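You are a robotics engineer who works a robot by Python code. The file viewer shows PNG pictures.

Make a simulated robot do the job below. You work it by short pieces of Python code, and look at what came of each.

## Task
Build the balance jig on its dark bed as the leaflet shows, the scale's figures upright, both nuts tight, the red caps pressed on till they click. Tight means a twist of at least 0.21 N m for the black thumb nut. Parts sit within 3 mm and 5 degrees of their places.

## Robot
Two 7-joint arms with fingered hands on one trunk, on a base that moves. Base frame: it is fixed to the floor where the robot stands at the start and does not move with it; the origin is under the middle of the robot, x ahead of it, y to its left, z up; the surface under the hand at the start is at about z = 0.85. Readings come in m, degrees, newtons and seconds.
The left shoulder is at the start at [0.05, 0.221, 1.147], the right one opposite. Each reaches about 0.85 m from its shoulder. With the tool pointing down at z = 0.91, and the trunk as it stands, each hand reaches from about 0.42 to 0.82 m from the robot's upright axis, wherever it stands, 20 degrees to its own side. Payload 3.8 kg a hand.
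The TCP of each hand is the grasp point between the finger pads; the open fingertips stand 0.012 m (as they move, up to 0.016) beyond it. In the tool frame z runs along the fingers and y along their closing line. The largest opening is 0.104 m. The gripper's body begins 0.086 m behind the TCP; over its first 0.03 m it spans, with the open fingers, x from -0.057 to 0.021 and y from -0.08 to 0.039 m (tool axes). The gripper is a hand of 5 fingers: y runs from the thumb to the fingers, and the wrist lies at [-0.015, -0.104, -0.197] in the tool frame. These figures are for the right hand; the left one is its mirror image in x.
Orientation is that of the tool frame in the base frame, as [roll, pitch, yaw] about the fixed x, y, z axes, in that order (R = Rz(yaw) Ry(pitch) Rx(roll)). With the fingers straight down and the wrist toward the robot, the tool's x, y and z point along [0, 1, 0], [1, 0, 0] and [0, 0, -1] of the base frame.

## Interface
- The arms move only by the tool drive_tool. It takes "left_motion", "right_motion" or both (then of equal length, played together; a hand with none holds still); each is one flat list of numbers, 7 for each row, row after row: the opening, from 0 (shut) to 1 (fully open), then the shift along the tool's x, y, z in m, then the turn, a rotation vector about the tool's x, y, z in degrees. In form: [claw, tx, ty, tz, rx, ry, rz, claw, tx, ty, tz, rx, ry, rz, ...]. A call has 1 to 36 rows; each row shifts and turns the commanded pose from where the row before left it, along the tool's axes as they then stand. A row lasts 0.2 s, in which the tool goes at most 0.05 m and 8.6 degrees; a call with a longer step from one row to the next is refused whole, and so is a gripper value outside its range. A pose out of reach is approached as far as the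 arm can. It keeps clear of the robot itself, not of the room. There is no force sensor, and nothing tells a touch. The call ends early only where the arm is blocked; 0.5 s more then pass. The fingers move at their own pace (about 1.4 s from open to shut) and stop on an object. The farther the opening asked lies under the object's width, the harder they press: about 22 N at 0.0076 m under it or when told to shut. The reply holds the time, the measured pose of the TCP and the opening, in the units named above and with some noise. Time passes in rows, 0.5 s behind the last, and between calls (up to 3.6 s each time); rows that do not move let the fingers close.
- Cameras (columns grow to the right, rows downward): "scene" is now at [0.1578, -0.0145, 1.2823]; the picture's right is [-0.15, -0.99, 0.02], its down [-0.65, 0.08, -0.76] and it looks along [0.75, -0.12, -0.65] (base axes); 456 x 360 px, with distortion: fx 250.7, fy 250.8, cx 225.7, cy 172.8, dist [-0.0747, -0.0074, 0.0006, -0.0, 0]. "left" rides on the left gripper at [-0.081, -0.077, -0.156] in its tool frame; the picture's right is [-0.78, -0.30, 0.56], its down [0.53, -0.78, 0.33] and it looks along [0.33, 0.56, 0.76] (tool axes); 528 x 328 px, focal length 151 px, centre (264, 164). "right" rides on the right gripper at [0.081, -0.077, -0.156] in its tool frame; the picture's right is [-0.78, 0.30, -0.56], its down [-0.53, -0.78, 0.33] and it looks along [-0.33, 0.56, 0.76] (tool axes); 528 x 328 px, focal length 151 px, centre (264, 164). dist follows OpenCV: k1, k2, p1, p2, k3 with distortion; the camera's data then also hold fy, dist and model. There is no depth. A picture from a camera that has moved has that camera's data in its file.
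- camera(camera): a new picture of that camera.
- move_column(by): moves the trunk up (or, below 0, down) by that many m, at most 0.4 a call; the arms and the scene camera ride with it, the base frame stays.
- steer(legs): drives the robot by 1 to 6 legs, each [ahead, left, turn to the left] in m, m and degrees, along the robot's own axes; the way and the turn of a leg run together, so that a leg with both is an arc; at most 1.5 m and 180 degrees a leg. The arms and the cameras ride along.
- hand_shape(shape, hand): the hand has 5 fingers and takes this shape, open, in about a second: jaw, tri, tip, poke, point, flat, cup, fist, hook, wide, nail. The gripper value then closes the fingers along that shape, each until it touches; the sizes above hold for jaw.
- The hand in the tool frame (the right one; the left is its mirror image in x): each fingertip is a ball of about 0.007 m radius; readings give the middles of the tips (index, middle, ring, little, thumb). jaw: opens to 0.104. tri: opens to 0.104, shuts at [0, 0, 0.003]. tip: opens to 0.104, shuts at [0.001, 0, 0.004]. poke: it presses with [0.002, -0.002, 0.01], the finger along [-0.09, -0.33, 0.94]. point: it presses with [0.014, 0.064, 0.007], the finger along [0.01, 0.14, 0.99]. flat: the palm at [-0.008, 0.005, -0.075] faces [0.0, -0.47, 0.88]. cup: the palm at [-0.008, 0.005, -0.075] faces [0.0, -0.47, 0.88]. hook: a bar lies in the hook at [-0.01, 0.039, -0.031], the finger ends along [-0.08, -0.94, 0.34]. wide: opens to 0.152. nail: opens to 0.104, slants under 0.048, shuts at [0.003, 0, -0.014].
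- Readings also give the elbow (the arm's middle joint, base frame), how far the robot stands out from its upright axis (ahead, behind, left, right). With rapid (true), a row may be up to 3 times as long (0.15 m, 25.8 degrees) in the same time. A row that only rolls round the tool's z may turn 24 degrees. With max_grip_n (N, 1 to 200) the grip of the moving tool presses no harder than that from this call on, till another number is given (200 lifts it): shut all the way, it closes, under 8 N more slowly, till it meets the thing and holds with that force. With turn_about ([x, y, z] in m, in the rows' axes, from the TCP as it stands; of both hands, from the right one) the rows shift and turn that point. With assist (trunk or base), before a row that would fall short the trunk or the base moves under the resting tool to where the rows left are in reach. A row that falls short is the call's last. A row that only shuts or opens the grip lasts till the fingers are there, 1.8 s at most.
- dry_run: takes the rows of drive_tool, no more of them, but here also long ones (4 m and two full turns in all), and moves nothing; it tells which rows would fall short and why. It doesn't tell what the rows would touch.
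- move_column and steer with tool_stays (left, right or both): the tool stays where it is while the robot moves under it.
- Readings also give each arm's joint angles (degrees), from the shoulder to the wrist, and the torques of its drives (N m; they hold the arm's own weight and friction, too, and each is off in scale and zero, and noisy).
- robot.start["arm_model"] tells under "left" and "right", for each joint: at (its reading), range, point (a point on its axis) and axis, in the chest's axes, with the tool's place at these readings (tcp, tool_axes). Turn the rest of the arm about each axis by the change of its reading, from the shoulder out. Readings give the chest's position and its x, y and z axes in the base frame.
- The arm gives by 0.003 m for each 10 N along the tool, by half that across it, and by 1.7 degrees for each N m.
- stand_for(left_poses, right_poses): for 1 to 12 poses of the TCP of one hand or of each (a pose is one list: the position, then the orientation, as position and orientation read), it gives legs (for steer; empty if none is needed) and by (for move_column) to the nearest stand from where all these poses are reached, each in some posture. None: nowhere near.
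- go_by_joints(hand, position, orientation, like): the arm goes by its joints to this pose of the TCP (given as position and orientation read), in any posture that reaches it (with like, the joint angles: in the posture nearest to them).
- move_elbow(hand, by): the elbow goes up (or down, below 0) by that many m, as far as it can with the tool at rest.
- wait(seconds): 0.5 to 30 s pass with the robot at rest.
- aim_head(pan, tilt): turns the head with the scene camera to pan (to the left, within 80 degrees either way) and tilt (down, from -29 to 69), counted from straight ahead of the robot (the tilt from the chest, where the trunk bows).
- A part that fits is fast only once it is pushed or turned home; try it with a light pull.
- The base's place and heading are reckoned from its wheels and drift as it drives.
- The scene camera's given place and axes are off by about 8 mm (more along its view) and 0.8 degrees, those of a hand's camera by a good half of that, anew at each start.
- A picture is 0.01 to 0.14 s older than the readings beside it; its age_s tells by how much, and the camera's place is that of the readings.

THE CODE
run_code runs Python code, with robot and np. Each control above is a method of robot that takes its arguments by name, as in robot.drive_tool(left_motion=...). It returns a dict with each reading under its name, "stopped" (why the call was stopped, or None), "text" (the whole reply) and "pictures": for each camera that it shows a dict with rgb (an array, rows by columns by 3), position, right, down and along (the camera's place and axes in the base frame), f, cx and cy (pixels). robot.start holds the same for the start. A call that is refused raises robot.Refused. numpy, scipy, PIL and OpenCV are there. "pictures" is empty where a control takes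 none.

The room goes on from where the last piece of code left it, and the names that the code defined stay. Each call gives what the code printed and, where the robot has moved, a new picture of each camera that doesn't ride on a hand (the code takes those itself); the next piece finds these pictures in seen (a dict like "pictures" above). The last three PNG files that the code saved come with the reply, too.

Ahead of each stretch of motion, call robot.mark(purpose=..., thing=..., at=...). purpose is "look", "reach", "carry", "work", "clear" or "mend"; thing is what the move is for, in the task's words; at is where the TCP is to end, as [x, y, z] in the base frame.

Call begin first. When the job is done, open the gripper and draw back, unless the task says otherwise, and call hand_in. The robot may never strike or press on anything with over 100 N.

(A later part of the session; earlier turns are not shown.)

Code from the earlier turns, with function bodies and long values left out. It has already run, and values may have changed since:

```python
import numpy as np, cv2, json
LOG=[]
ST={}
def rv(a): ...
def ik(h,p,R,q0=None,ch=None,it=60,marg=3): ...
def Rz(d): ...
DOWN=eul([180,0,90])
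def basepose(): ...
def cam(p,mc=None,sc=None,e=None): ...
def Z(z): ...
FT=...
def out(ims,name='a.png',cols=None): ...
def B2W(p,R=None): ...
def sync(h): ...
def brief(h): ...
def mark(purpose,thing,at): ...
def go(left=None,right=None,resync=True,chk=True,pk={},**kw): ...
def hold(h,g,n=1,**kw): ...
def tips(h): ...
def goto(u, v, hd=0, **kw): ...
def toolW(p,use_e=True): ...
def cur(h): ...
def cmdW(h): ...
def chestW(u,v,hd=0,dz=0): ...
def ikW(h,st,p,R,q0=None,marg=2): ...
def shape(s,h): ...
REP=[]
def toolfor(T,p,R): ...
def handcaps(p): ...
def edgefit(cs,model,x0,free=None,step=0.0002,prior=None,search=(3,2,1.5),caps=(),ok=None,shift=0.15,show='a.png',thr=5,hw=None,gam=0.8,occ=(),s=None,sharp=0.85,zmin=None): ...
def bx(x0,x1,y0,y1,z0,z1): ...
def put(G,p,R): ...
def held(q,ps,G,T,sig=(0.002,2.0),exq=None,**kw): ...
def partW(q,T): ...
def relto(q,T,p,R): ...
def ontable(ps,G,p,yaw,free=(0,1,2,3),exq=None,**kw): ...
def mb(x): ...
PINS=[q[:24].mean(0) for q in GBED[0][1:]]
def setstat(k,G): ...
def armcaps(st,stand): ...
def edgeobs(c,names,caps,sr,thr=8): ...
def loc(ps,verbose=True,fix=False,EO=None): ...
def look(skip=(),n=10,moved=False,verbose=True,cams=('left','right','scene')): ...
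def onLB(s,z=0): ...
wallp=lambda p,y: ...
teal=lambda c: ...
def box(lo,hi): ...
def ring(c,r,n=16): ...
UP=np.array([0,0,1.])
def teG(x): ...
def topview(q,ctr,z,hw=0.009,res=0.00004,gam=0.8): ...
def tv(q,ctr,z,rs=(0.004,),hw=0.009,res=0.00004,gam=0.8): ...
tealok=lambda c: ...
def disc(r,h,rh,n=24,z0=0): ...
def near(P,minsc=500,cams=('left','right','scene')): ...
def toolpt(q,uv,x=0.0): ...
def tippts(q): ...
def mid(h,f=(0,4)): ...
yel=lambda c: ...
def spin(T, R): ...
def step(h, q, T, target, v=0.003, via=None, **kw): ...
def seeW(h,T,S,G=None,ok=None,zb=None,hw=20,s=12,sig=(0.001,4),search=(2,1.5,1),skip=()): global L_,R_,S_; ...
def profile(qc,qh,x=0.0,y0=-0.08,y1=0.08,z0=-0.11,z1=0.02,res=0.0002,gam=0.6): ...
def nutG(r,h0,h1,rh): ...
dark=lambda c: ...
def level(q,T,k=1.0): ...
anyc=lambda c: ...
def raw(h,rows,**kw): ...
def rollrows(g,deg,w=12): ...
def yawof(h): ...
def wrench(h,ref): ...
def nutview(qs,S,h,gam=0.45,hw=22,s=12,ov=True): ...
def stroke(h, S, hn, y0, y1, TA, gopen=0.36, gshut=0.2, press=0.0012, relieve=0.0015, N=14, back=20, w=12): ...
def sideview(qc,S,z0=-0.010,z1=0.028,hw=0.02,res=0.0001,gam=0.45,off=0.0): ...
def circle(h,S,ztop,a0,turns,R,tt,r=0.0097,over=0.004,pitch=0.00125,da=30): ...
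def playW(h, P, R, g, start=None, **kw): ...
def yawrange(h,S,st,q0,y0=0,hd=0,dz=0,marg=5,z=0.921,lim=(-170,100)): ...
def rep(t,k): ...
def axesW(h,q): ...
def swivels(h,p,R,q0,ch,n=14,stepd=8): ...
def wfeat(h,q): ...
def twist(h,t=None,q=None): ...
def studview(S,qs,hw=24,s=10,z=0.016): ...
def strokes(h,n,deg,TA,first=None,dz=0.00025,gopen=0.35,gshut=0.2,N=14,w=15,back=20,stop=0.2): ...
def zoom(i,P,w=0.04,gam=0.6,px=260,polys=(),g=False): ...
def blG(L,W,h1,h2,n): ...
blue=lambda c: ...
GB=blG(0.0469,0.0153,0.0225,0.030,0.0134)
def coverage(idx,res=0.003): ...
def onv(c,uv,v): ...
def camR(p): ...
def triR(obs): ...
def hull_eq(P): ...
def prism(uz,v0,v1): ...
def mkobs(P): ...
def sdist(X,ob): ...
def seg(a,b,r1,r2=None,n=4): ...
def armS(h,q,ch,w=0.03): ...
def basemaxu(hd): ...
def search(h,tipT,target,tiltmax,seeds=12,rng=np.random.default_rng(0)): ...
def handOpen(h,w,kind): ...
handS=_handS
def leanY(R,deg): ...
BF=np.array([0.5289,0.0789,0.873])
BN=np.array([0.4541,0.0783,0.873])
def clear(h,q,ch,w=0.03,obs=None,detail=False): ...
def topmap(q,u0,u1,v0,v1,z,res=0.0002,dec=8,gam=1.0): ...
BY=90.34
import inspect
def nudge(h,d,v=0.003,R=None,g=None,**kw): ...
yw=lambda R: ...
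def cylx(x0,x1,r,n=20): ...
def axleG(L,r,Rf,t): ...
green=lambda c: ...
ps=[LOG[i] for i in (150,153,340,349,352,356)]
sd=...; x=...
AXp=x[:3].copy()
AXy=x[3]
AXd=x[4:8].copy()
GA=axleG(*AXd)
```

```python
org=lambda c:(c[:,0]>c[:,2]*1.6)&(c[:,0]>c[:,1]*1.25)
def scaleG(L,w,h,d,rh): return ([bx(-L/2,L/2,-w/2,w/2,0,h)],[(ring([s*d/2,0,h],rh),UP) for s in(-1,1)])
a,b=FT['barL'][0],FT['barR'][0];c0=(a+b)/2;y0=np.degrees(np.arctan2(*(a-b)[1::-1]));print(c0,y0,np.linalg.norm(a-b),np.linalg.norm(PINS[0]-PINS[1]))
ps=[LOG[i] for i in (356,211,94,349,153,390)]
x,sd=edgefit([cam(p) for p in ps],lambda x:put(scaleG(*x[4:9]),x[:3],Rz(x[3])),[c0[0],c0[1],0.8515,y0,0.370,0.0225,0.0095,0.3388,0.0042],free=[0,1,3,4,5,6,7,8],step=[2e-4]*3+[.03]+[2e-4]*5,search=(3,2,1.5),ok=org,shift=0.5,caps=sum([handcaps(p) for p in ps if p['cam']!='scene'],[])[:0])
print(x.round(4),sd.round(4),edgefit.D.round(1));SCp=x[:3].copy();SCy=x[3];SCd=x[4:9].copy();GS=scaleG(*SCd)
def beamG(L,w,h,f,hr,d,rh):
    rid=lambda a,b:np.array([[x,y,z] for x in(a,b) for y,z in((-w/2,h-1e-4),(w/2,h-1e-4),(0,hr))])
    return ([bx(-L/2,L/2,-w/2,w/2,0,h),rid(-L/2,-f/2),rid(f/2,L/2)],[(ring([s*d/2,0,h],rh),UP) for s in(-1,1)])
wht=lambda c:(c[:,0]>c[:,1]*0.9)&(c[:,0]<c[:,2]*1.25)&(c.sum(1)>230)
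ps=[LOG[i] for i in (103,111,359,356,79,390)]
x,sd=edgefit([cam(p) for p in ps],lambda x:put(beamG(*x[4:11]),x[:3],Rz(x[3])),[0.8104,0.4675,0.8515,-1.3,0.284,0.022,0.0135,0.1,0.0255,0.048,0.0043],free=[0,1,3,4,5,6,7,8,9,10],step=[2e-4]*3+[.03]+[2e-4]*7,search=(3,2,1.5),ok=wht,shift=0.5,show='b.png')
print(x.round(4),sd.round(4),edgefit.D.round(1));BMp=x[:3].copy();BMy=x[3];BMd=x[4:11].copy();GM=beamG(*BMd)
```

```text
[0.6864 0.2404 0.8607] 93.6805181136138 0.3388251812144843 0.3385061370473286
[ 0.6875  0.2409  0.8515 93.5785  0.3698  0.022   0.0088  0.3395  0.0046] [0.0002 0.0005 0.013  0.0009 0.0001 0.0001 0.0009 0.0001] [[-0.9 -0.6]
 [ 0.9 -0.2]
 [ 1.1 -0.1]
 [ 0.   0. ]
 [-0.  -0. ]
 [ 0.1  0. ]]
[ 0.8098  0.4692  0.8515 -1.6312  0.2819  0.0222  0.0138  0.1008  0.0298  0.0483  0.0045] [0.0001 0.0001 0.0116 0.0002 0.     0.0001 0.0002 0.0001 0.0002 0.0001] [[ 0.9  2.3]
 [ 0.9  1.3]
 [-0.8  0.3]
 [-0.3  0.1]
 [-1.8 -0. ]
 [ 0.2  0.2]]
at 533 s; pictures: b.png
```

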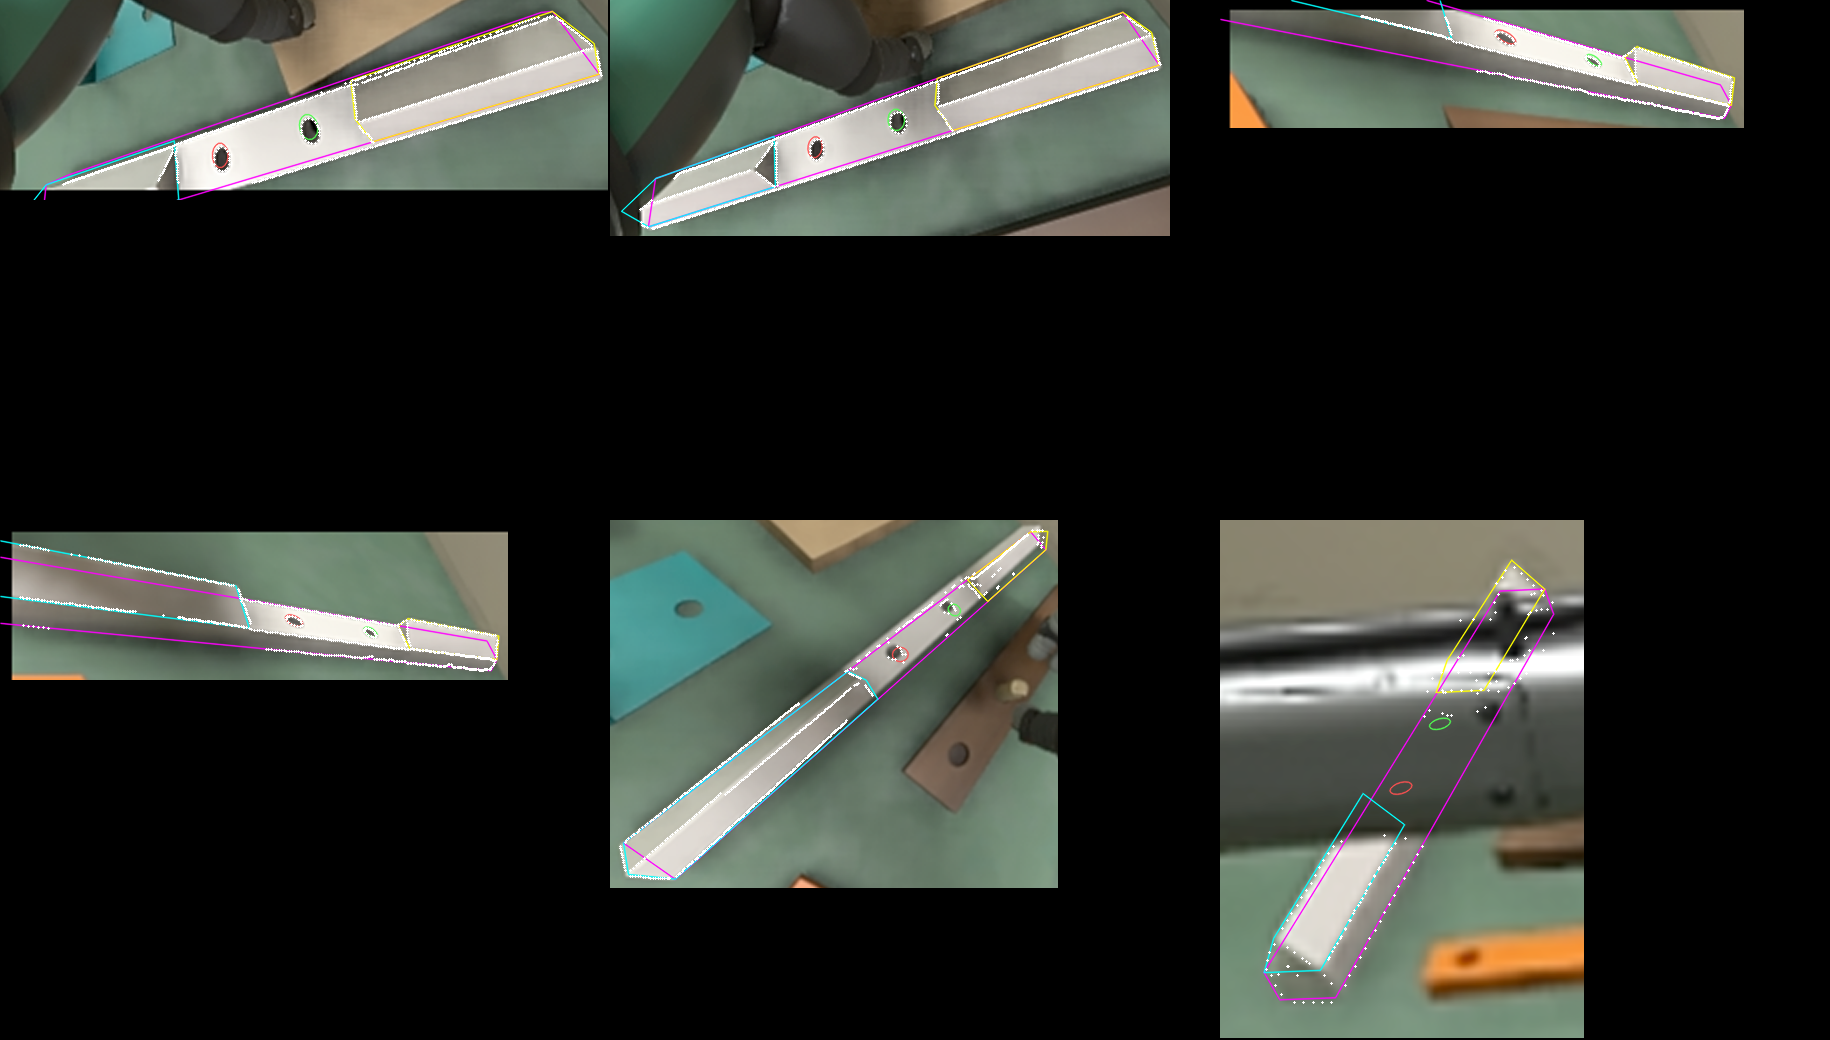

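```python
SCd=np.array([0.370,0.022,0.009,0.3387,0.0045]);GS=scaleG(*SCd);BMd=np.array([0.282,0.022,0.014,0.1005,0.030,0.0481,0.0045]);GM=beamG(*BMd)
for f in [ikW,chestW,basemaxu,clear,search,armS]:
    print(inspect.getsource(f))
print([j['range'] for j in robot.start['arm_model']['left']['joints']] if 'joints' in robot.start['arm_model']['left'] else robot.start['arm_model']['left'])
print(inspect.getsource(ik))
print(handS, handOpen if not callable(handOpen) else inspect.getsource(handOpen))
print([(hd,round(basemaxu(hd),3)) for hd in range(0,-100,-10)])
```

```text
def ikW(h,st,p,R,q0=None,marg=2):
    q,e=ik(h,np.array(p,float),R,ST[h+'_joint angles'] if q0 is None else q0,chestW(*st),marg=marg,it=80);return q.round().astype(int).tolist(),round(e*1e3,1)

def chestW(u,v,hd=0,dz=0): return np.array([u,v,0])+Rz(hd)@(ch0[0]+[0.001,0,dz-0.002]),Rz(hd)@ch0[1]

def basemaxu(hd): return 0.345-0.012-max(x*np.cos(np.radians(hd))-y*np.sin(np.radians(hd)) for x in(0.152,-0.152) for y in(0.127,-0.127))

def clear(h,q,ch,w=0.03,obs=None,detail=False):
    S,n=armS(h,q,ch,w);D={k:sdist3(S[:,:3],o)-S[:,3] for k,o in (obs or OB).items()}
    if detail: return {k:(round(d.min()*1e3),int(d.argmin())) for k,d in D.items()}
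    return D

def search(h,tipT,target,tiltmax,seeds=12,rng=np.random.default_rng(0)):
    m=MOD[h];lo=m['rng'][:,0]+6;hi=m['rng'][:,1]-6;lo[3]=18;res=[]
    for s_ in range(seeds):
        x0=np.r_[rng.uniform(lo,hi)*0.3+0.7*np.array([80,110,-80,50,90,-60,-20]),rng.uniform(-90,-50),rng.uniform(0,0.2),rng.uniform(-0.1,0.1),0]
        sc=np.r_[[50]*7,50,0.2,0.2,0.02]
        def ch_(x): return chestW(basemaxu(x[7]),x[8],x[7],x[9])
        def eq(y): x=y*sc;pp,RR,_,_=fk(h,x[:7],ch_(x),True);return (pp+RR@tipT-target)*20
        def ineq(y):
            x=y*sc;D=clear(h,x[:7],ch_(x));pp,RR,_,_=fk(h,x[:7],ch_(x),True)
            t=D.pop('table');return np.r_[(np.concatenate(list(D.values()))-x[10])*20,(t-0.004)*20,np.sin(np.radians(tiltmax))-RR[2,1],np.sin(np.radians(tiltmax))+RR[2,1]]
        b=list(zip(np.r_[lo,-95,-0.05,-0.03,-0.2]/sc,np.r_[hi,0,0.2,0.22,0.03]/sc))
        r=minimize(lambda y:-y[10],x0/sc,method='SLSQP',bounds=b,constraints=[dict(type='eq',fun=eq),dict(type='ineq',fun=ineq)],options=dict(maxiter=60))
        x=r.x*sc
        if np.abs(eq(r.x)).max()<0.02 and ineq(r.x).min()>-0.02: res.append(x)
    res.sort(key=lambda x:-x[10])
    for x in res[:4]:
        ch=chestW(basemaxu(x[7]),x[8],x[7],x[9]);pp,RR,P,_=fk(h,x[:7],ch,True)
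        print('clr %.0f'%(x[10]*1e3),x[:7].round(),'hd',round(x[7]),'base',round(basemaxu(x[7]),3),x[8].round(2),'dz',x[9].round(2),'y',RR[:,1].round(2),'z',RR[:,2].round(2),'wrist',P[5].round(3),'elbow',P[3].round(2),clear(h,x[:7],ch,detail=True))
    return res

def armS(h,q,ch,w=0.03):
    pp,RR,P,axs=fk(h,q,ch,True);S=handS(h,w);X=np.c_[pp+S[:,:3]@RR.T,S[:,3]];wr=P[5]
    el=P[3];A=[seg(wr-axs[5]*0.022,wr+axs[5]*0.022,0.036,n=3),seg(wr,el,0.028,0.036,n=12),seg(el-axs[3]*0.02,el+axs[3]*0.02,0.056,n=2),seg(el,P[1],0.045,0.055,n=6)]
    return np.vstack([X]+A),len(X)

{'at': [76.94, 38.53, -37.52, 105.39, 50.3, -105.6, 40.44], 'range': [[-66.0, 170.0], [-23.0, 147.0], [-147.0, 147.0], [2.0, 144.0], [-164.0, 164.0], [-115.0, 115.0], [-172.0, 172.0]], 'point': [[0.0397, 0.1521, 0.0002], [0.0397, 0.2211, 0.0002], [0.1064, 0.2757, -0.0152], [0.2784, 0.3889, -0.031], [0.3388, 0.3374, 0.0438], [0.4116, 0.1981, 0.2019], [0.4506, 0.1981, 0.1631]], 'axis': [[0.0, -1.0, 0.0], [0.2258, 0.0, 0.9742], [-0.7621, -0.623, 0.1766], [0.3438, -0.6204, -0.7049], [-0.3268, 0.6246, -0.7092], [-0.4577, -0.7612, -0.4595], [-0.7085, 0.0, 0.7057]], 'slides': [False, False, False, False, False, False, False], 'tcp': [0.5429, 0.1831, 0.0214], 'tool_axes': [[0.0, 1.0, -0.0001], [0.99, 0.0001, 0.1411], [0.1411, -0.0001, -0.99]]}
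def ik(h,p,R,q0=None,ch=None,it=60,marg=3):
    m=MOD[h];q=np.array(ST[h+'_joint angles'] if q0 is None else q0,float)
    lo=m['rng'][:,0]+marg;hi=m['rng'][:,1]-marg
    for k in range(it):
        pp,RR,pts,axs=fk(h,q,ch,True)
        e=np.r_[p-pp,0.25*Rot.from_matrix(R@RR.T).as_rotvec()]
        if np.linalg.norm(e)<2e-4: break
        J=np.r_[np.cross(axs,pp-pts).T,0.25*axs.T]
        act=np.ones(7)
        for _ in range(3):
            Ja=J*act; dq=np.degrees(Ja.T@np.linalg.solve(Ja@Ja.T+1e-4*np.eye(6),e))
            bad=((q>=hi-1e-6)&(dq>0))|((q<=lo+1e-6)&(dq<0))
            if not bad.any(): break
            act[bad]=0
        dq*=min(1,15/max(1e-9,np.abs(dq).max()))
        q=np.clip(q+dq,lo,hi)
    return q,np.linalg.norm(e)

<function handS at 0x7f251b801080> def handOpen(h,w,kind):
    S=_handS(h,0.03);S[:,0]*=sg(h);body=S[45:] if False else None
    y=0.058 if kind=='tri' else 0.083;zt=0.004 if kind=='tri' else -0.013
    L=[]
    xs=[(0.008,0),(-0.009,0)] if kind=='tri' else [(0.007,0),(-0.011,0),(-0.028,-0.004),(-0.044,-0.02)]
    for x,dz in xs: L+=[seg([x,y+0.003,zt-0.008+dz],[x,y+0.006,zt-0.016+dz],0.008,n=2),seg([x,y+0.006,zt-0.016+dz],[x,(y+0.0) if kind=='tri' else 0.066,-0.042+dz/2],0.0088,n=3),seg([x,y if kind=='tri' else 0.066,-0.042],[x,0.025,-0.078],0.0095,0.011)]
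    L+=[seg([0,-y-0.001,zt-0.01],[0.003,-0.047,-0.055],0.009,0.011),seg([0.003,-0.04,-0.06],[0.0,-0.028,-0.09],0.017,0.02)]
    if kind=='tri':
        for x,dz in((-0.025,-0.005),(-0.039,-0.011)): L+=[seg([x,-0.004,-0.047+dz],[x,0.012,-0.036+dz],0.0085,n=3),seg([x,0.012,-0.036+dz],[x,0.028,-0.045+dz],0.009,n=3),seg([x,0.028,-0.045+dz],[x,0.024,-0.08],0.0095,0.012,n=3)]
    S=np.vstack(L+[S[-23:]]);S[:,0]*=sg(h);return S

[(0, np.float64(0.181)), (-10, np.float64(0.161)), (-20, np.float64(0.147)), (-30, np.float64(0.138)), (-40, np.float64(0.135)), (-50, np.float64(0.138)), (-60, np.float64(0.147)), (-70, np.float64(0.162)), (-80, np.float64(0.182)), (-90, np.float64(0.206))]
at 533 s; pictures: none, as the robot has not moved
```

```python
qn=ST['left_joint angles']
pa=np.array([0.8033,0.0664,0.8645]);pb=np.array([0.81,0.469,0.864])
for hd in (0,-15,-30,-45,-60,-75):
  for v in (-0.1,-0.05,0.0,0.05,0.1,0.15):
    st=(basemaxu(hd),v,hd,0)
    q,e=ik('left',pa,Rz(-90)@DOWN,qn,chestW(*st),marg=6,it=80)
    if e<0.001: print('axle',hd,v,q.round(),clear('left',q,chestW(*st),detail=True))
for hd in (0,-15,-30,-45,-60):
  for v in (0.15,0.2,0.25,0.3,0.35,0.4):
    st=(basemaxu(hd),v,hd,0)
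    q,e=ik('left',pb,Rz(-91.6)@DOWN,qn,chestW(*st),marg=6,it=80)
    if e<0.001: print('beam',hd,v,q.round())
print(ST['text'] if 'text' in ST else REP['text'][:1500])
```

```text
axle 0 -0.1 [ 91.  29. -93.  45. 127. -73. -82.] {'panel': (32, 45), 'wedge': (77, 6), 'plate': (12, 0), 'wall': (111, 55), 'table': (13, 0)}
axle 0 -0.05 [ 91.  25. -93.  47. 126. -70. -77.] {'panel': (32, 45), 'wedge': (77, 6), 'plate': (12, 0), 'wall': (111, 55), 'table': (13, 0)}
axle 0 0.0 [ 91.  19. -93.  45. 125. -68. -73.] {'panel': (32, 45), 'wedge': (77, 6), 'plate': (12, 0), 'wall': (111, 55), 'table': (13, 0)}
axle 0 0.05 [ 91.  12. -93.  41. 124. -66. -71.] {'panel': (32, 45), 'wedge': (77, 6), 'plate': (12, 0), 'wall': (111, 68), 'table': (13, 0)}
axle 0 0.1 [ 91.   3. -92.  33. 123. -66. -70.] {'panel': (32, 45), 'wedge': (77, 6), 'plate': (12, 0), 'wall': (110, 68), 'table': (13, 0)}
axle -15 -0.1 [ 92.  53. -96.  59. 130. -69. -80.] {'panel': (32, 45), 'wedge': (77, 6), 'plate': (12, 0), 'wall': (111, 55), 'table': (13, 0)}
axle -15 -0.05 [ 92.  49. -96.  60. 128. -66. -75.] {'panel': (32, 45), 'wedge': (77, 6), 'plate': (12, 0), 'wall': (111, 55), 'table': (13, 0)}
axle -15 0.0 [ 92.  44. -95.  60. 126. -63. -70.] {'panel': (32, 45), 'wedge': (77, 6), 'plate': (12, 0), 'wall': (110, 68), 'table': (13, 0)}
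axle -15 0.05 [ 92.  38. -95.  58. 125. -61. -66.] {'panel': (32, 45), 'wedge': (77, 6), 'plate': (12, 0), 'wall': (109, 68), 'table': (13, 0)}
axle -15 0.1 [ 92.  30. -95.  54. 123. -60. -63.] {'panel': (32, 45), 'wedge': (77, 6), 'plate': (12, 0), 'wall': (108, 68), 'table': (13, 0)}
axle -15 0.15 [ 92.  22. -94.  47. 123. -60. -61.] {'panel': (32, 45), 'wedge': (77, 6), 'plate': (13, 0), 'wall': (107, 68), 'table': (13, 0)}
axle -30 -0.1 [  97.   77. -103.   70.  132.  -66.  -81.] {'panel': (32, 45), 'wedge': (77, 6), 'plate': (12, 0), 'wall': (111, 55), 'table': (13, 0)}
axle -30 -0.05 [  96.   74. -102.   72.  130.  -63.  -75.] {'panel': (32, 45), 'wedge': (77, 6), 'plate': (12, 0), 'wall': (111, 55), 'table': (13, 0)}
axle -30 0.0 [  95.   69. -101.   73.  128.  -59.  -69.] {'panel': (32, 45), 'wedge': (77, 6), 'plate': (12, 0), 'wall': (110, 68), 'table': (13, 0)}
axle -30 0.05 [  95.   63. -100.   73.  126.  -57.  -64.] {'panel': (32, 45), 'wedge': (77, 6), 'plate': (12, 0), 'wall': (108, 68), 'table': (13, 0)}
axle -30 0.1 [ 94.  57. -99.  70. 124. -55. -60.] {'panel': (32, 45), 'wedge': (77, 6), 'plate': (12, 0), 'wall': (107, 68), 'table': (13, 0)}
axle -30 0.15 [ 94.  49. -98.  66. 123. -54. -56.] {'panel': (32, 45), 'wedge': (77, 6), 'plate': (12, 0), 'wall': (106, 68), 'table': (13, 0)}
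axle -45 -0.1 [ 107.  103. -110.   78.  128.  -69.  -81.] {'panel': (32, 45), 'wedge': (77, 6), 'plate': (12, 0), 'wall': (111, 55), 'table': (13, 0)}
axle -45 -0.05 [ 105.  100. -110.   82.  127.  -64.  -75.] {'panel': (32, 45), 'wedge': (77, 6), 'plate': (13, 0), 'wall': (111, 55), 'table': (13, 0)}
axle -45 0.0 [ 104.   95. -109.   84.  126.  -59.  -70.] {'panel': (32, 45), 'wedge': (77, 6), 'plate': (12, 0), 'wall': (110, 68), 'table': (13, 0)}
axle -45 0.05 [ 102.   89. -108.   85.  125.  -56.  -64.] {'panel': (32, 45), 'wedge': (77, 6), 'plate': (12, 0), 'wall': (108, 68), 'table': (13, 0)}
axle -45 0.1 [ 100.   83. -106.   84.  124.  -52.  -59.] {'panel': (32, 45), 'wedge': (77, 6), 'plate': (12, 0), 'wall': (106, 68), 'table': (13, 0)}
axle -45 0.15 [  99.   76. -105.   82.  122.  -50.  -54.] {'panel': (32, 45), 'wedge': (77, 6), 'plate': (12, 0), 'wall': (105, 68), 'table': (13, 0)}
axle -60 -0.1 [ 110.  129. -105.   82.  120.  -76.  -82.] {'panel': (32, 45), 'wedge': (77, 6), 'plate': (12, 0), 'wall': (111, 55), 'table': (13, 0)}
axle -60 -0.05 [ 110.  127. -106.   88.  119.  -71.  -76.] {'panel': (32, 45), 'wedge': (77, 6), 'plate': (13, 0), 'wall': (111, 55), 'table': (13, 0)}
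axle -60 0.0 [ 110.  123. -108.   92.  118.  -66.  -69.] {'panel': (32, 45), 'wedge': (77, 6), 'plate': (12, 0), 'wall': (110, 68), 'table': (13, 0)}
axle -60 0.05 [ 110.  118. -109.   94.  117.  -61.  -63.] {'panel': (32, 45), 'wedge': (77, 6), 'plate': (12, 0), 'wall': (108, 68), 'table': (13, 0)}
axle -60 0.1 [ 109.  112. -110.   95.  116.  -57.  -57.] {'panel': (32, 45), 'wedge': (77, 6), 'plate': (13, 0), 'wall': (106, 68), 'table': (13, 0)}
axle -60 0.15 [ 108.  105. -111.   95.  115.  -52.  -52.] {'panel': (32, 45), 'wedge': (77, 6), 'plate': (12, 0), 'wall': (104, 68), 'table': (13, 0)}
axle -75 0.0 [  70.  141. -106.   96.  158.  -51.  -98.] {'panel': (32, 45), 'wedge': (77, 6), 'plate': (13, 0), 'wall': (111, 55), 'table': (13, 0)}
axle -75 0.05 [  80.  139. -103.  100.  142.  -50.  -82.] {'panel': (32, 45), 'wedge': (77, 6), 'plate': (12, 0), 'wall': (111, 55), 'table': (13, 0)}
axle -75 0.1 [  94.  137. -103.  103.  124.  -53.  -66.] {'panel': (32, 45), 'wedge': (77, 6), 'plate': (12, 0), 'wall': (109, 68), 'table': (13, 0)}
axle -75 0.15 [ 109.  134. -107.  104.  109.  -59.  -53.] {'panel': (32, 45), 'wedge': (77, 6), 'plate': (12, 0), 'wall': (104, 68), 'table': (13, 0)}
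beam 0 0.2 [  91.   24.  -93.   19.  130.  -88. -101.]
beam 0 0.25 [ 91.  27. -93.  33. 129. -80. -92.]
beam 0 0.3 [ 91.  25. -93.  39. 128. -76. -86.]
beam 0 0.35 [ 91.  22. -93.  40. 127. -73. -81.]
beam 0 0.4 [ 91.  16. -92.  39. 125. -71. -77.]
beam -15 0.15 [  91.   50.  -97.   27.  136.  -88. -104.]
beam -15 0.2 [ 91.  54. -96.  42. 134. -81. -96.]
beam -15 0.25 [ 92.  53. -96.  49. 132. -76. -89.]
beam -15 0.3 [ 92.  51. -96.  54. 130. -72. -83.]
beam -15 0.35 [ 92.  47. -95.  56. 129. -68. -78.]
beam -15 0.4 [ 92.  42. -95.  56. 127. -66. -73.]
beam -30 0.15 [  96.   76. -108.   42.  142.  -84. -105.]
beam -30 0.2 [  96.   78. -106.   53.  138.  -78.  -97.]
beam -30 0.25 [  96.   78. -104.   61.  136.  -73.  -90.]
beam -30 0.3 [  96.   75. -102.   66.  134.  -68.  -84.]
beam -30 0.35 [  95.   72. -101.   69.  131.  -65.  -78.]
beam -30 0.4 [  95.   67. -100.   70.  129.  -62.  -72.]
beam -45 0.15 [ 111.  101. -117.   48.  134.  -87. -105.]
beam -45 0.2 [ 109.  103. -113.   60.  131.  -81.  -97.]
beam -45 0.25 [ 108.  103. -112.   68.  130.  -75.  -90.]
beam -45 0.3 [ 107.  101. -111.   74.  130.  -70.  -84.]
beam -45 0.35 [ 105.   98. -110.   79.  129.  -65.  -78.]
beam -45 0.4 [ 103.   93. -109.   81.  128.  -61.  -73.]
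beam -60 0.15 [  99.  121. -109.   47.  138.  -89. -112.]
beam -60 0.2 [  93.  124. -106.   62.  140.  -81. -105.]
beam -60 0.25 [ 100.  126. -105.   72.  131.  -78.  -95.]
beam -60 0.3 [ 110.  127. -106.   79.  121.  -77.  -85.]
beam -60 0.35 [ 110.  125. -107.   85.  120.  -72.  -78.]
beam -60 0.4 [ 110.  121. -108.   89.  119.  -67.  -72.]
Traceback (most recent call last):
  File "code227", line 13, in <module>
    print(ST['text'] if 'text' in ST else REP['text'][:1500])
                                          ~~~^^^^^^^^
TypeError: list indices must be integers or slices, not str
at 533 s; pictures: none, as the robot has not moved
```

```python
p,R=cur('left')
mark('clear','blue bearing block',[0.50,0.16,0.975])
sync('left');hold('left',0.58,2)
go(left=[(p+Z(0.045),R,0.58),([0.50,0.16,0.975],Rz(-89.7)@DOWN,0.58)],pk=dict(v=0.03,blend=0.015))
L_,R_,S_=look(verbose=False)
out([zoom(p_,(BN+BF)/2+Z(0.015),w=0.065,px=280) for p_ in (L_,R_,S_)],'b.png')
for B in (BN,BF): ontable([L_,R_,S_],GB,B,BY,ok=blue,search=(2,1.5),show=None)
```

```text
left W [0.4522 0.0754 0.8972] yaw/tilt [  0.7  -1.4 -88.9] w 0.0604 | err mm [-0.3  0.1 -0.4] deg [ 0.  0. -0.] q [ 101   36 -103  106  105  -44  -28]
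left W [0.5004 0.1624 0.9765] yaw/tilt [ -0.2  -0.2 -89.4] w 0.0604 | err mm [0.4 2.4 1.5] deg [-0.2 -0.   0.3] q [106  45 -96  98 120 -60 -44]
pos [0.4537 0.0778 0.8739] yaw 90.62 moved mm [-0.4 -0.5  0.9] 0.28 +- [0.2 0.2 0.3] px [[0.06, 0.06], [0.03, -0.06], [0.11, 0.04]]
pos [0.5292 0.0793 0.8737] yaw 89.2 moved mm [0.3 0.4 0.7] -1.14 +- [0.3 0.2 0.4] px [[0.09, 0.01], [0.07, -0.13], [0.1, 0.09]]
at 537 s; pictures: scene, b.png
```

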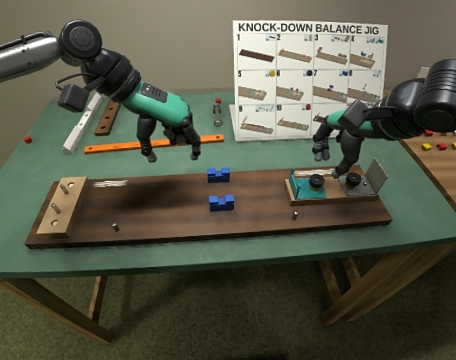

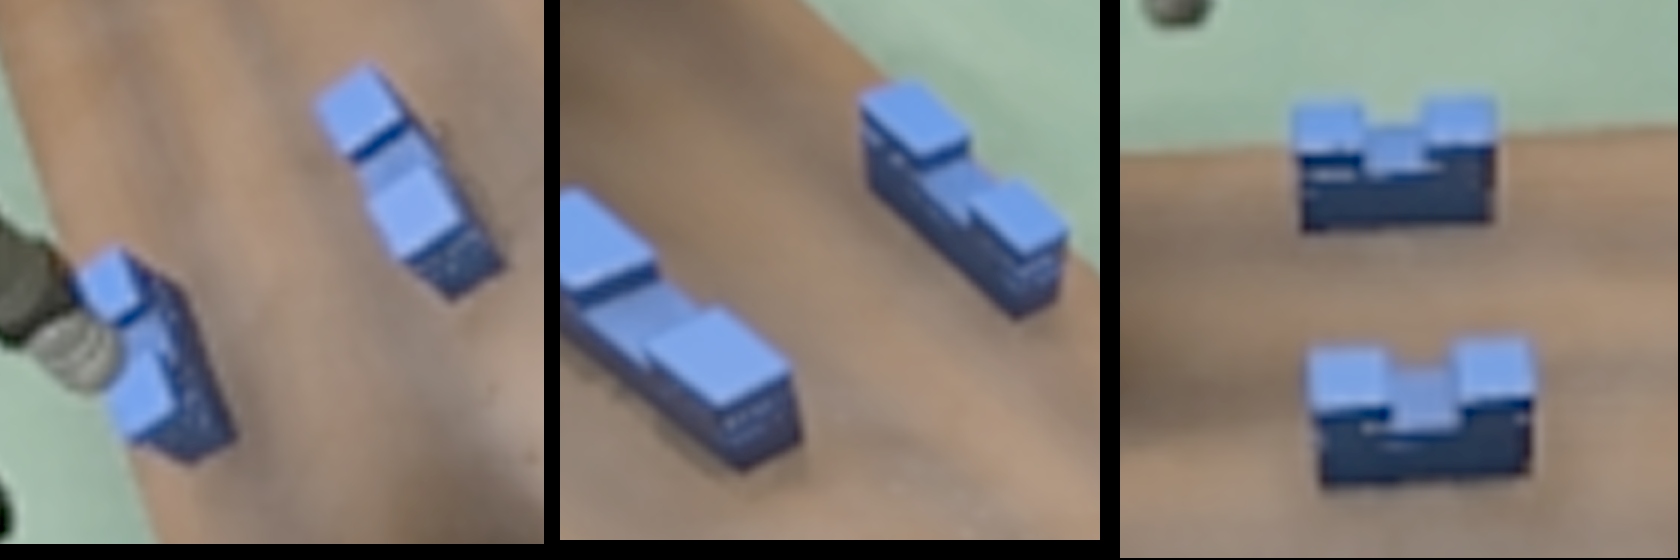

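```python
mark('reach','axle',pa)
goto(0.178,0.03)
shape('tri','left')
L_,R_,S_=look(moved=True)
brief('left');brief('right');print(B2W(basepose()[0],np.eye(3))[0])
```

```text
base T [0.1794 0.0333 0.    ] hd -20.7 stopped None dt 2.1
stand 110 base [0.176  0.0311]
  left pts 1 edges 365 med 0.19 tcp off [-0.2 -1.3  0.3]
  right pts 1 edges 143 med 0.32 tcp off [-0.8  0.3 -0.1]
  scene pts 3 edges 600 med 0.16
left W [0.6586 0.0918 0.9758] yaw/tilt [ -0.1   0.1 -89.5] w 0.1006 | err mm [1.4 1.8 1.6] deg [0.  0.1 0.3] q [106  45 -96  98 120 -60 -44]
right W [ 0.6265 -0.1925  0.968 ] yaw/tilt [ 0.3 -0.2 11.4] w 0.0324 | err mm [-1.1  2.6 -1.7] deg [ 0.3 -0.2 -0.3] q [  92   80  -80  133 -114   66 -134]
[0.176  0.0311 0.    ]
at 540 s; pictures: scene
```

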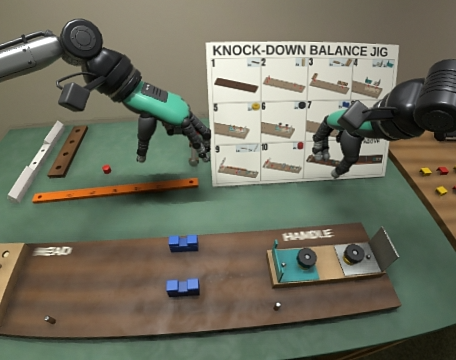

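```python
RA=Rz(-89.66)@DOWN;pa=np.array([0.8023,0.0664,0.8645])
wp=[([0.715,0.088,0.962],RA,0.3),(pa+np.array([0,0.004,0.055]),RA,0.3),(pa+Z(0.024),RA,0.3)]
ch=chestW(0.176,0.031);q=ST['left_joint angles']
for p_,R__,g in wp+[(pa,RA,0)]:
    q,e=ik('left',np.array(p_),R__,q,ch);print(q.round(),round(e,4),clear('left',q,ch,detail=True))
go(left=wp,pk=dict(v=0.025,blend=0.02))
L_,R_,S_=look(verbose=False)
p_,y_=ontable([L_,S_],GA,AXp,AXy,ok=green,search=(3,2,1.5),free=(0,1,2,3),hw=70,s=4)
print(tips('left'));brief('left')
pw,Rw=toolW(L_);print(pw)
```

```text
[103.  37. -95.  82. 123. -63. -52.] 0.0001 {'panel': (33, 42), 'wedge': (111, 42), 'plate': (111, 0), 'wall': (193, 68), 'table': (111, 0)}
[ 97.  16. -93.  45. 126. -70. -68.] 0.0 {'panel': (13, 45), 'wedge': (81, 6), 'plate': (66, 0), 'wall': (111, 68), 'table': (68, 0)}
[ 94.  15. -94.  43. 125. -68. -70.] 0.0 {'panel': (21, 45), 'wedge': (77, 6), 'plate': (35, 0), 'wall': (112, 55), 'table': (37, 0)}
[ 91.  14. -94.  41. 125. -67. -72.] 0.0 {'panel': (31, 45), 'wedge': (77, 6), 'plate': (12, 0), 'wall': (112, 55), 'table': (13, 0)}
left W [0.8026 0.0659 0.8895] yaw/tilt [ -0.2   0.1 -89.5] w 0.0316 | err mm [ 0.3 -0.5  1. ] deg [-0.1  0.1  0.1] q [ 93  14 -92  42 124 -69 -70]
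pos [0.8041 0.0669 0.8613] yaw 0.14 moved mm [ 0.8  0.5 -2. ] -0.2 +- [0.3 0.4 0.8] px [[0.0, 0.01], [0.04, -0.0]]
[[-0.0084  0.0227  0.0047]
 [ 0.0097  0.0232  0.0041]
 [ 0.0253 -0.0065 -0.0545]
 [ 0.0354 -0.0083 -0.0626]
 [ 0.0004 -0.0244  0.0036]]
left W [0.802  0.0674 0.8895] yaw/tilt [ -0.2   0.4 -89.5] w 0.0316 | err mm [ 0.3 -0.5  1. ] deg [-0.1  0.1  0.1] q [ 93  14 -92  42 124 -69 -70]
[0.802  0.0674 0.8895]
at 543 s; pictures: scene, a.png
```

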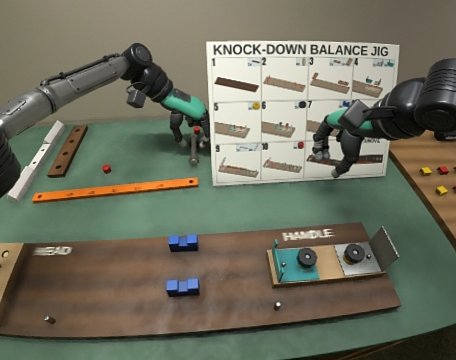

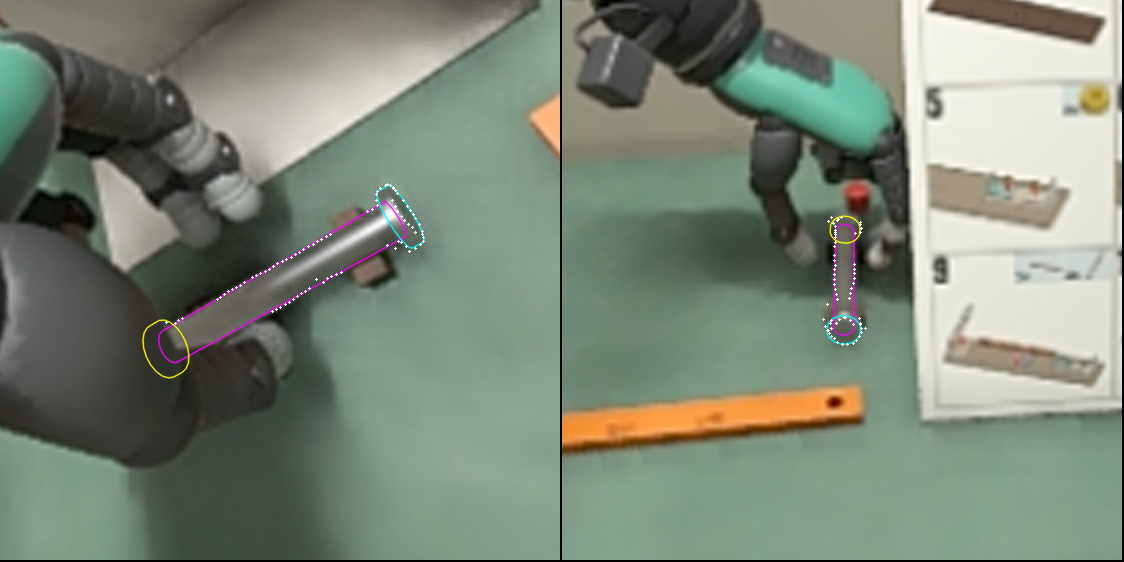

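```python
AXp=np.array([0.8036,0.0667,0.8615]);AXd=np.array([0.1025,0.006,0.0099,0.0039]);GA=axleG(*AXd)
pa=np.array([0.803,0.066,0.8645])
go(left=[(pa+Z(0.008),RA,0.28),(pa,RA,0.26)],pk=dict(v=0.012,blend=0.002))
hold('left',0.04,2,max_grip_n=14);print(tips('left'))
L_,R_,S_=look(verbose=False)
pw,Rw=toolW(L_);TA=(Rw.T@(AXp-pw),Rw.T@Rz(0.2))
mark('carry','axle',[0.4915,0.0786,0.904])
p,R=cmdW('left');go(left=[(p+Z(0.025),R)],resync=False,pk=dict(v=0.01))
L_,R_,S_=look(verbose=False)
TA=held(L_,[L_,S_],GA,TA,search=(2,1.5,1),sig=([0.002,0.001,0.002],[0.1,3,2]),ok=green,exq=[L_],s=4,hw=70);print(TA[0],partW(L_,TA))
```

```text
left W [0.8025 0.0662 0.864 ] yaw/tilt [  0.2   0.  -89.7] w 0.0278 | err mm [-0.5  0.2 -0.5] deg [ 0.1 -0.1 -0. ] q [ 90  13 -91  39 123 -67 -73]
left W [0.8025 0.0662 0.864 ] yaw/tilt [  0.2  -0.  -89.7] w 0.0104 | err mm [-0.5  0.2 -0.5] deg [ 0.1 -0.1 -0. ] q [ 90  13 -91  40 123 -67 -73]
[[-0.0085  0.0097  0.0029]
 [ 0.0087  0.0102  0.0021]
 [ 0.0247 -0.0071 -0.0608]
 [ 0.0364 -0.0076 -0.0667]
 [-0.0002 -0.0096  0.002 ]]
left W [0.8056 0.0668 0.8887] yaw/tilt [  0.4  -0.2 -89.4] w 0.0092 | err mm [ 1.7  0.5 -0.4] deg [ 0.1 -0.2  0.1] q [ 93  14 -94  41 125 -68 -71]
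moved mm [ 1.4 -0.7  1.7] deg [0.   0.23 0.04] +- [0.3 0.4 0.7] [0.1  0.61 0.37] px [[-0.02, -0.01], [0.02, 0.0]]
[0.0017 0.0005 0.0005] (array([0.8059, 0.0661, 0.8887]), array([[ 1.    , -0.0058,  0.0071],
       [ 0.0058,  1.    ,  0.0022],
       [-0.0072, -0.0022,  1.    ]]))
at 547 s; pictures: scene, a.png
```

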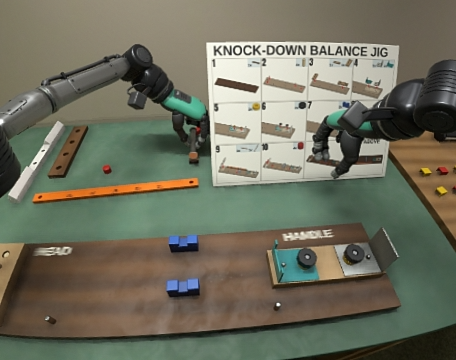

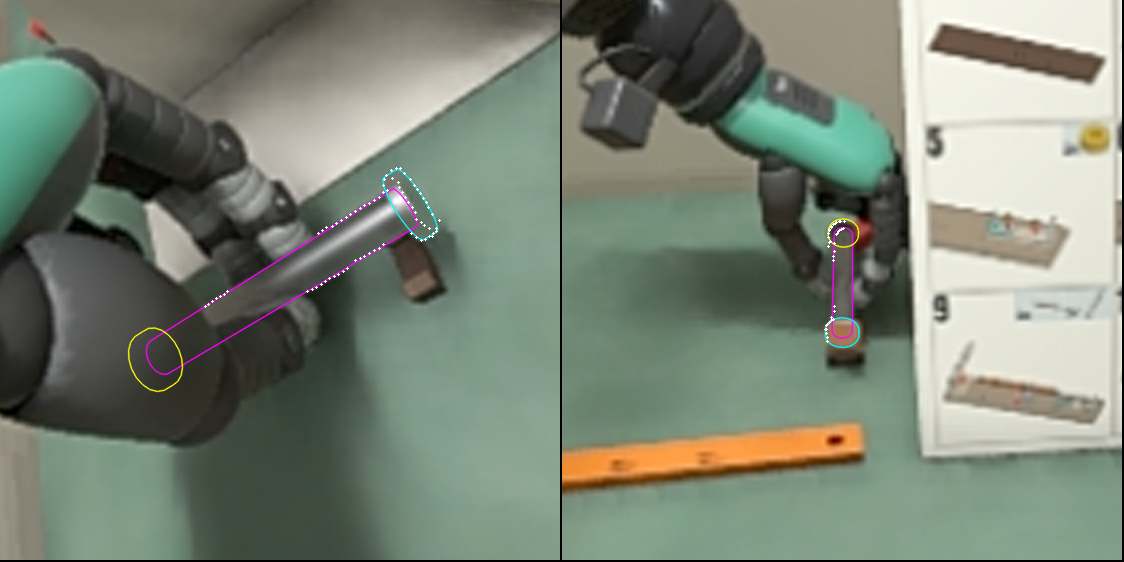

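```python
AS=np.array([0.4915,0.0785,0.9025]);ASy=0.7
pt,Rt=toolfor(TA,AS,Rz(ASy));print(pt,yw(Rt))
go(left=[([0.77,0.08,0.925],RA),([0.68,0.085,0.945],RA),(pt+np.array([0.03,0,0.042]),Rt),(pt+Z(0.021),Rt)],pk=dict(v=0.03,blend=0.02))
L_,R_,S_=look(verbose=False)
steel=lambda c:(np.abs(c[:,0]-c[:,2])<0.22*c[:,0])&(np.abs(c[:,0]-c[:,1])<0.15*c[:,0])
T=held(L_,[L_,S_],GA,TA,search=(2,1.5,1),sig=([0.0015,0.001,0.001],[0.1,2,1.5]),ok=steel,exq=[L_],s=4,hw=70);relto(L_,T,AS,Rz(ASy))
for B in (BN,BF): ontable([L_,S_],GB,B+Z(0.0008),BY,free=(0,1,3),ok=blue,search=(2,1.5),show='b.png')
```

```text
[0.4898 0.079  0.903 ] -89.15360284073176
left W [0.4892 0.0799 0.9234] yaw/tilt [  0.1  -0.3 -89.4] w 0.0091 | err mm [-0.7  0.8 -0.5] deg [-0.3  0.2 -0.2] q [ 106   60 -105  137   98  -46  -18]
moved mm [0.  0.3 0.3] deg [-0.    0.66 -0.3 ] +- [0.3 0.4 0.7] [0.1  0.84 0.49] px [[0.01, -0.02], [-0.02, -0.03]]
part-target mm [-0.1  0.3 21. ] deg [-0.41  0.72 -0.5 ]
pos [0.4534 0.0783 0.8738] yaw 89.66 moved mm [-0.7 -0.   0. ] -0.68 +- [  0.2   0.2 423.6] px [[0.06, 0.08], [0.13, 0.01]]
pos [0.5292 0.0795 0.8738] yaw 89.48 moved mm [0.3 0.6 0. ] -0.86 +- [   0.5    0.4 1445.7] px [[0.02, 0.0], [0.01, -0.02]]
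at 550 s; pictures: scene, a.png, b.png
```

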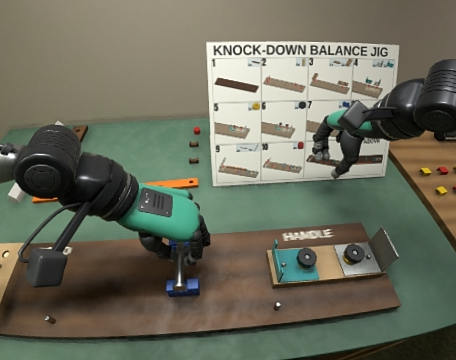

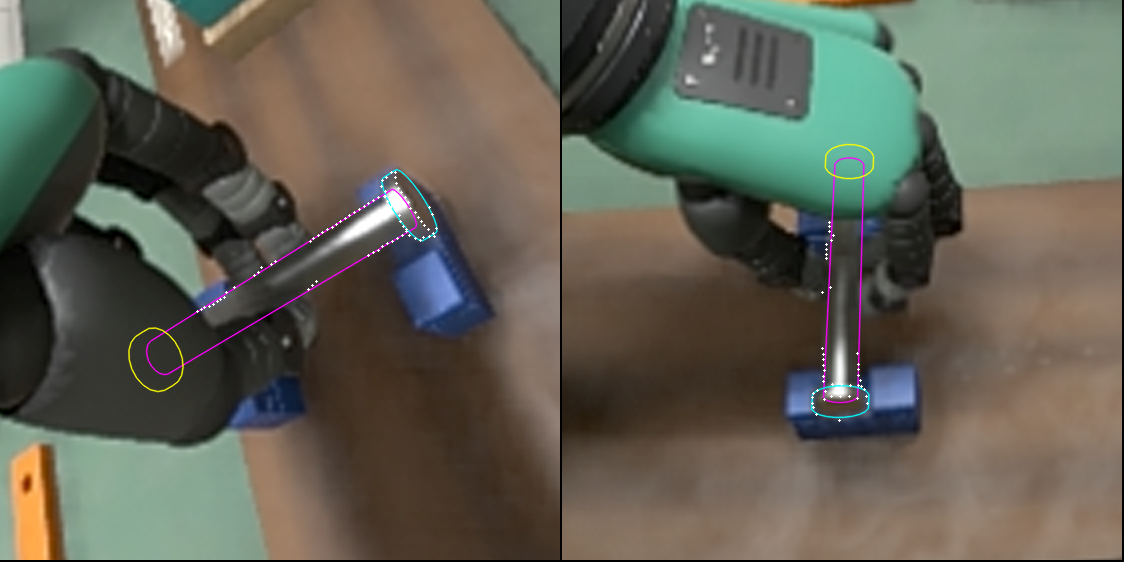

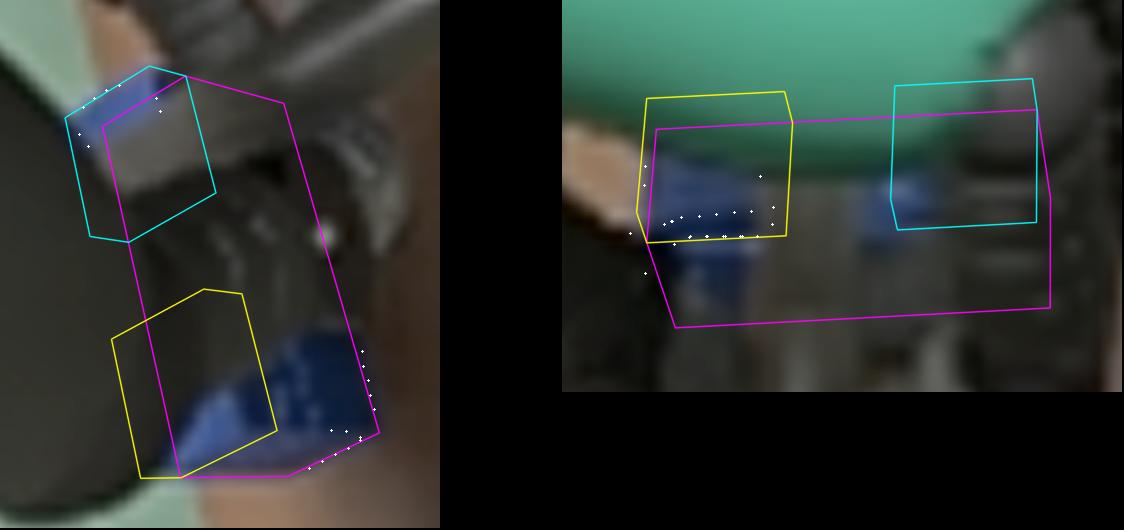

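```python
AS=np.array([0.4913,0.0788,0.9025])
mark('work','axle',pt)
nudge('left',(-0.1,0,-9),R=rv(np.radians([0,-0.4,0.5])),v=0.005)
def seeA():
    global L_,R_,S_,T
    L_,R_,S_=look(verbose=False)
    T=held(L_,[L_,S_],GA,T,search=(2,1.5,1),sig=([0.0015,0.001,0.001],[0.1,2,1.5]),ok=steel,exq=[L_],s=6,hw=62);relto(L_,T,AS,Rz(ASy))
    ontable([L_,S_],GB,BN+Z(0.0008),BY,free=(0,1,3),ok=blue,search=(2,1.5),show=None)
seeA()
```

```text
left W [0.4893 0.0796 0.9137] yaw/tilt [  1.   -0.6 -89. ] w 0.0091 | err mm [-1.   1.4 -1.4] deg [ 0.2  0.1 -0.3] q [ 106   60 -106  137   95  -45  -17]
F [-1.   3.4  3.6]
left W [0.4893 0.0796 0.9137] yaw/tilt [  1.   -0.6 -89. ] w 0.0091 | err mm [-1.   1.4 -1.4] deg [ 0.2  0.1 -0.3] q [ 106   60 -106  137   95  -45  -17]
moved mm [0.2 0.1 0.6] deg [ 0.   -0.49 -0.05] +- [0.4 0.3 0.7] [0.1  0.97 0.51] px [[0.02, -0.03], [-0.02, -0.05]]
part-target mm [ 0.7  0.3 12.1] deg [ 0.   -0.42 -0.06]
pos [0.4533 0.0783 0.8738] yaw 90.16 moved mm [-0.8 -0.   0. ] -0.18 +- [  0.2   0.2 371.3] px [[0.11, 0.09], [0.15, -0.05]]
at 551 s; pictures: scene, a.png
```

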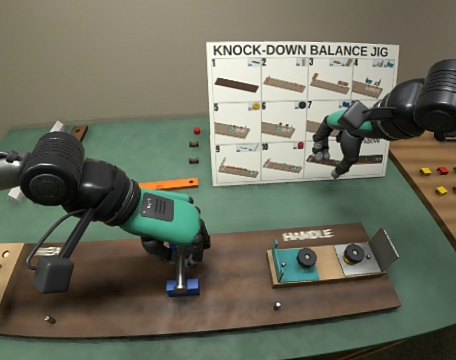

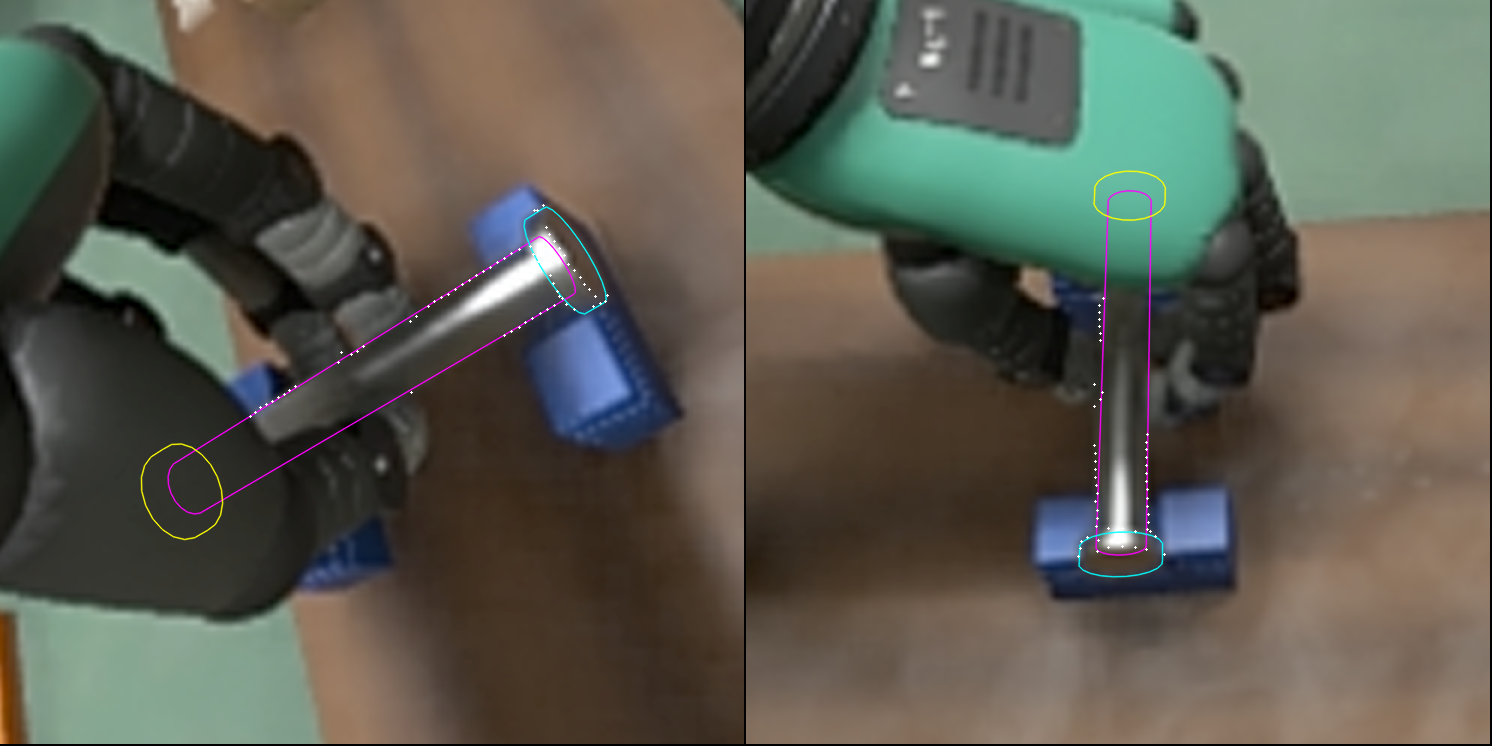

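```python
nudge('left',(-0.5,-0.4,-6),v=0.003)
seeA()
```

```text
left W [0.4895 0.078  0.9087] yaw/tilt [  1.1  -0.8 -88.7] w 0.0091 | err mm [-1.2  0.6 -0.9] deg [ 0.2 -0.  -0.2] q [ 105   60 -106  137   94  -45  -16]
F [-1.2  0.9  0.3]
left W [0.4895 0.078  0.9087] yaw/tilt [  1.1  -0.8 -88.7] w 0.0091 | err mm [-1.2  0.6 -0.9] deg [ 0.2 -0.  -0.2] q [ 105   60 -106  137   94  -45  -16]
moved mm [-0.1  0.3  0.6] deg [ 0.   -0.36 -0.08] +- [0.3 0.4 0.7] [0.1  0.91 0.52] px [[0.01, -0.03], [-0.04, -0.04]]
part-target mm [-0.4 -0.6  7.3] deg [ 0.01 -0.86 -0.14]
pos [0.4533 0.0781 0.8738] yaw 90.14 moved mm [-0.8 -0.2  0. ] -0.2 +- [  0.2   0.2 354.2] px [[0.1, 0.04], [0.11, -0.07]]
at 552 s; pictures: scene, a.png
```

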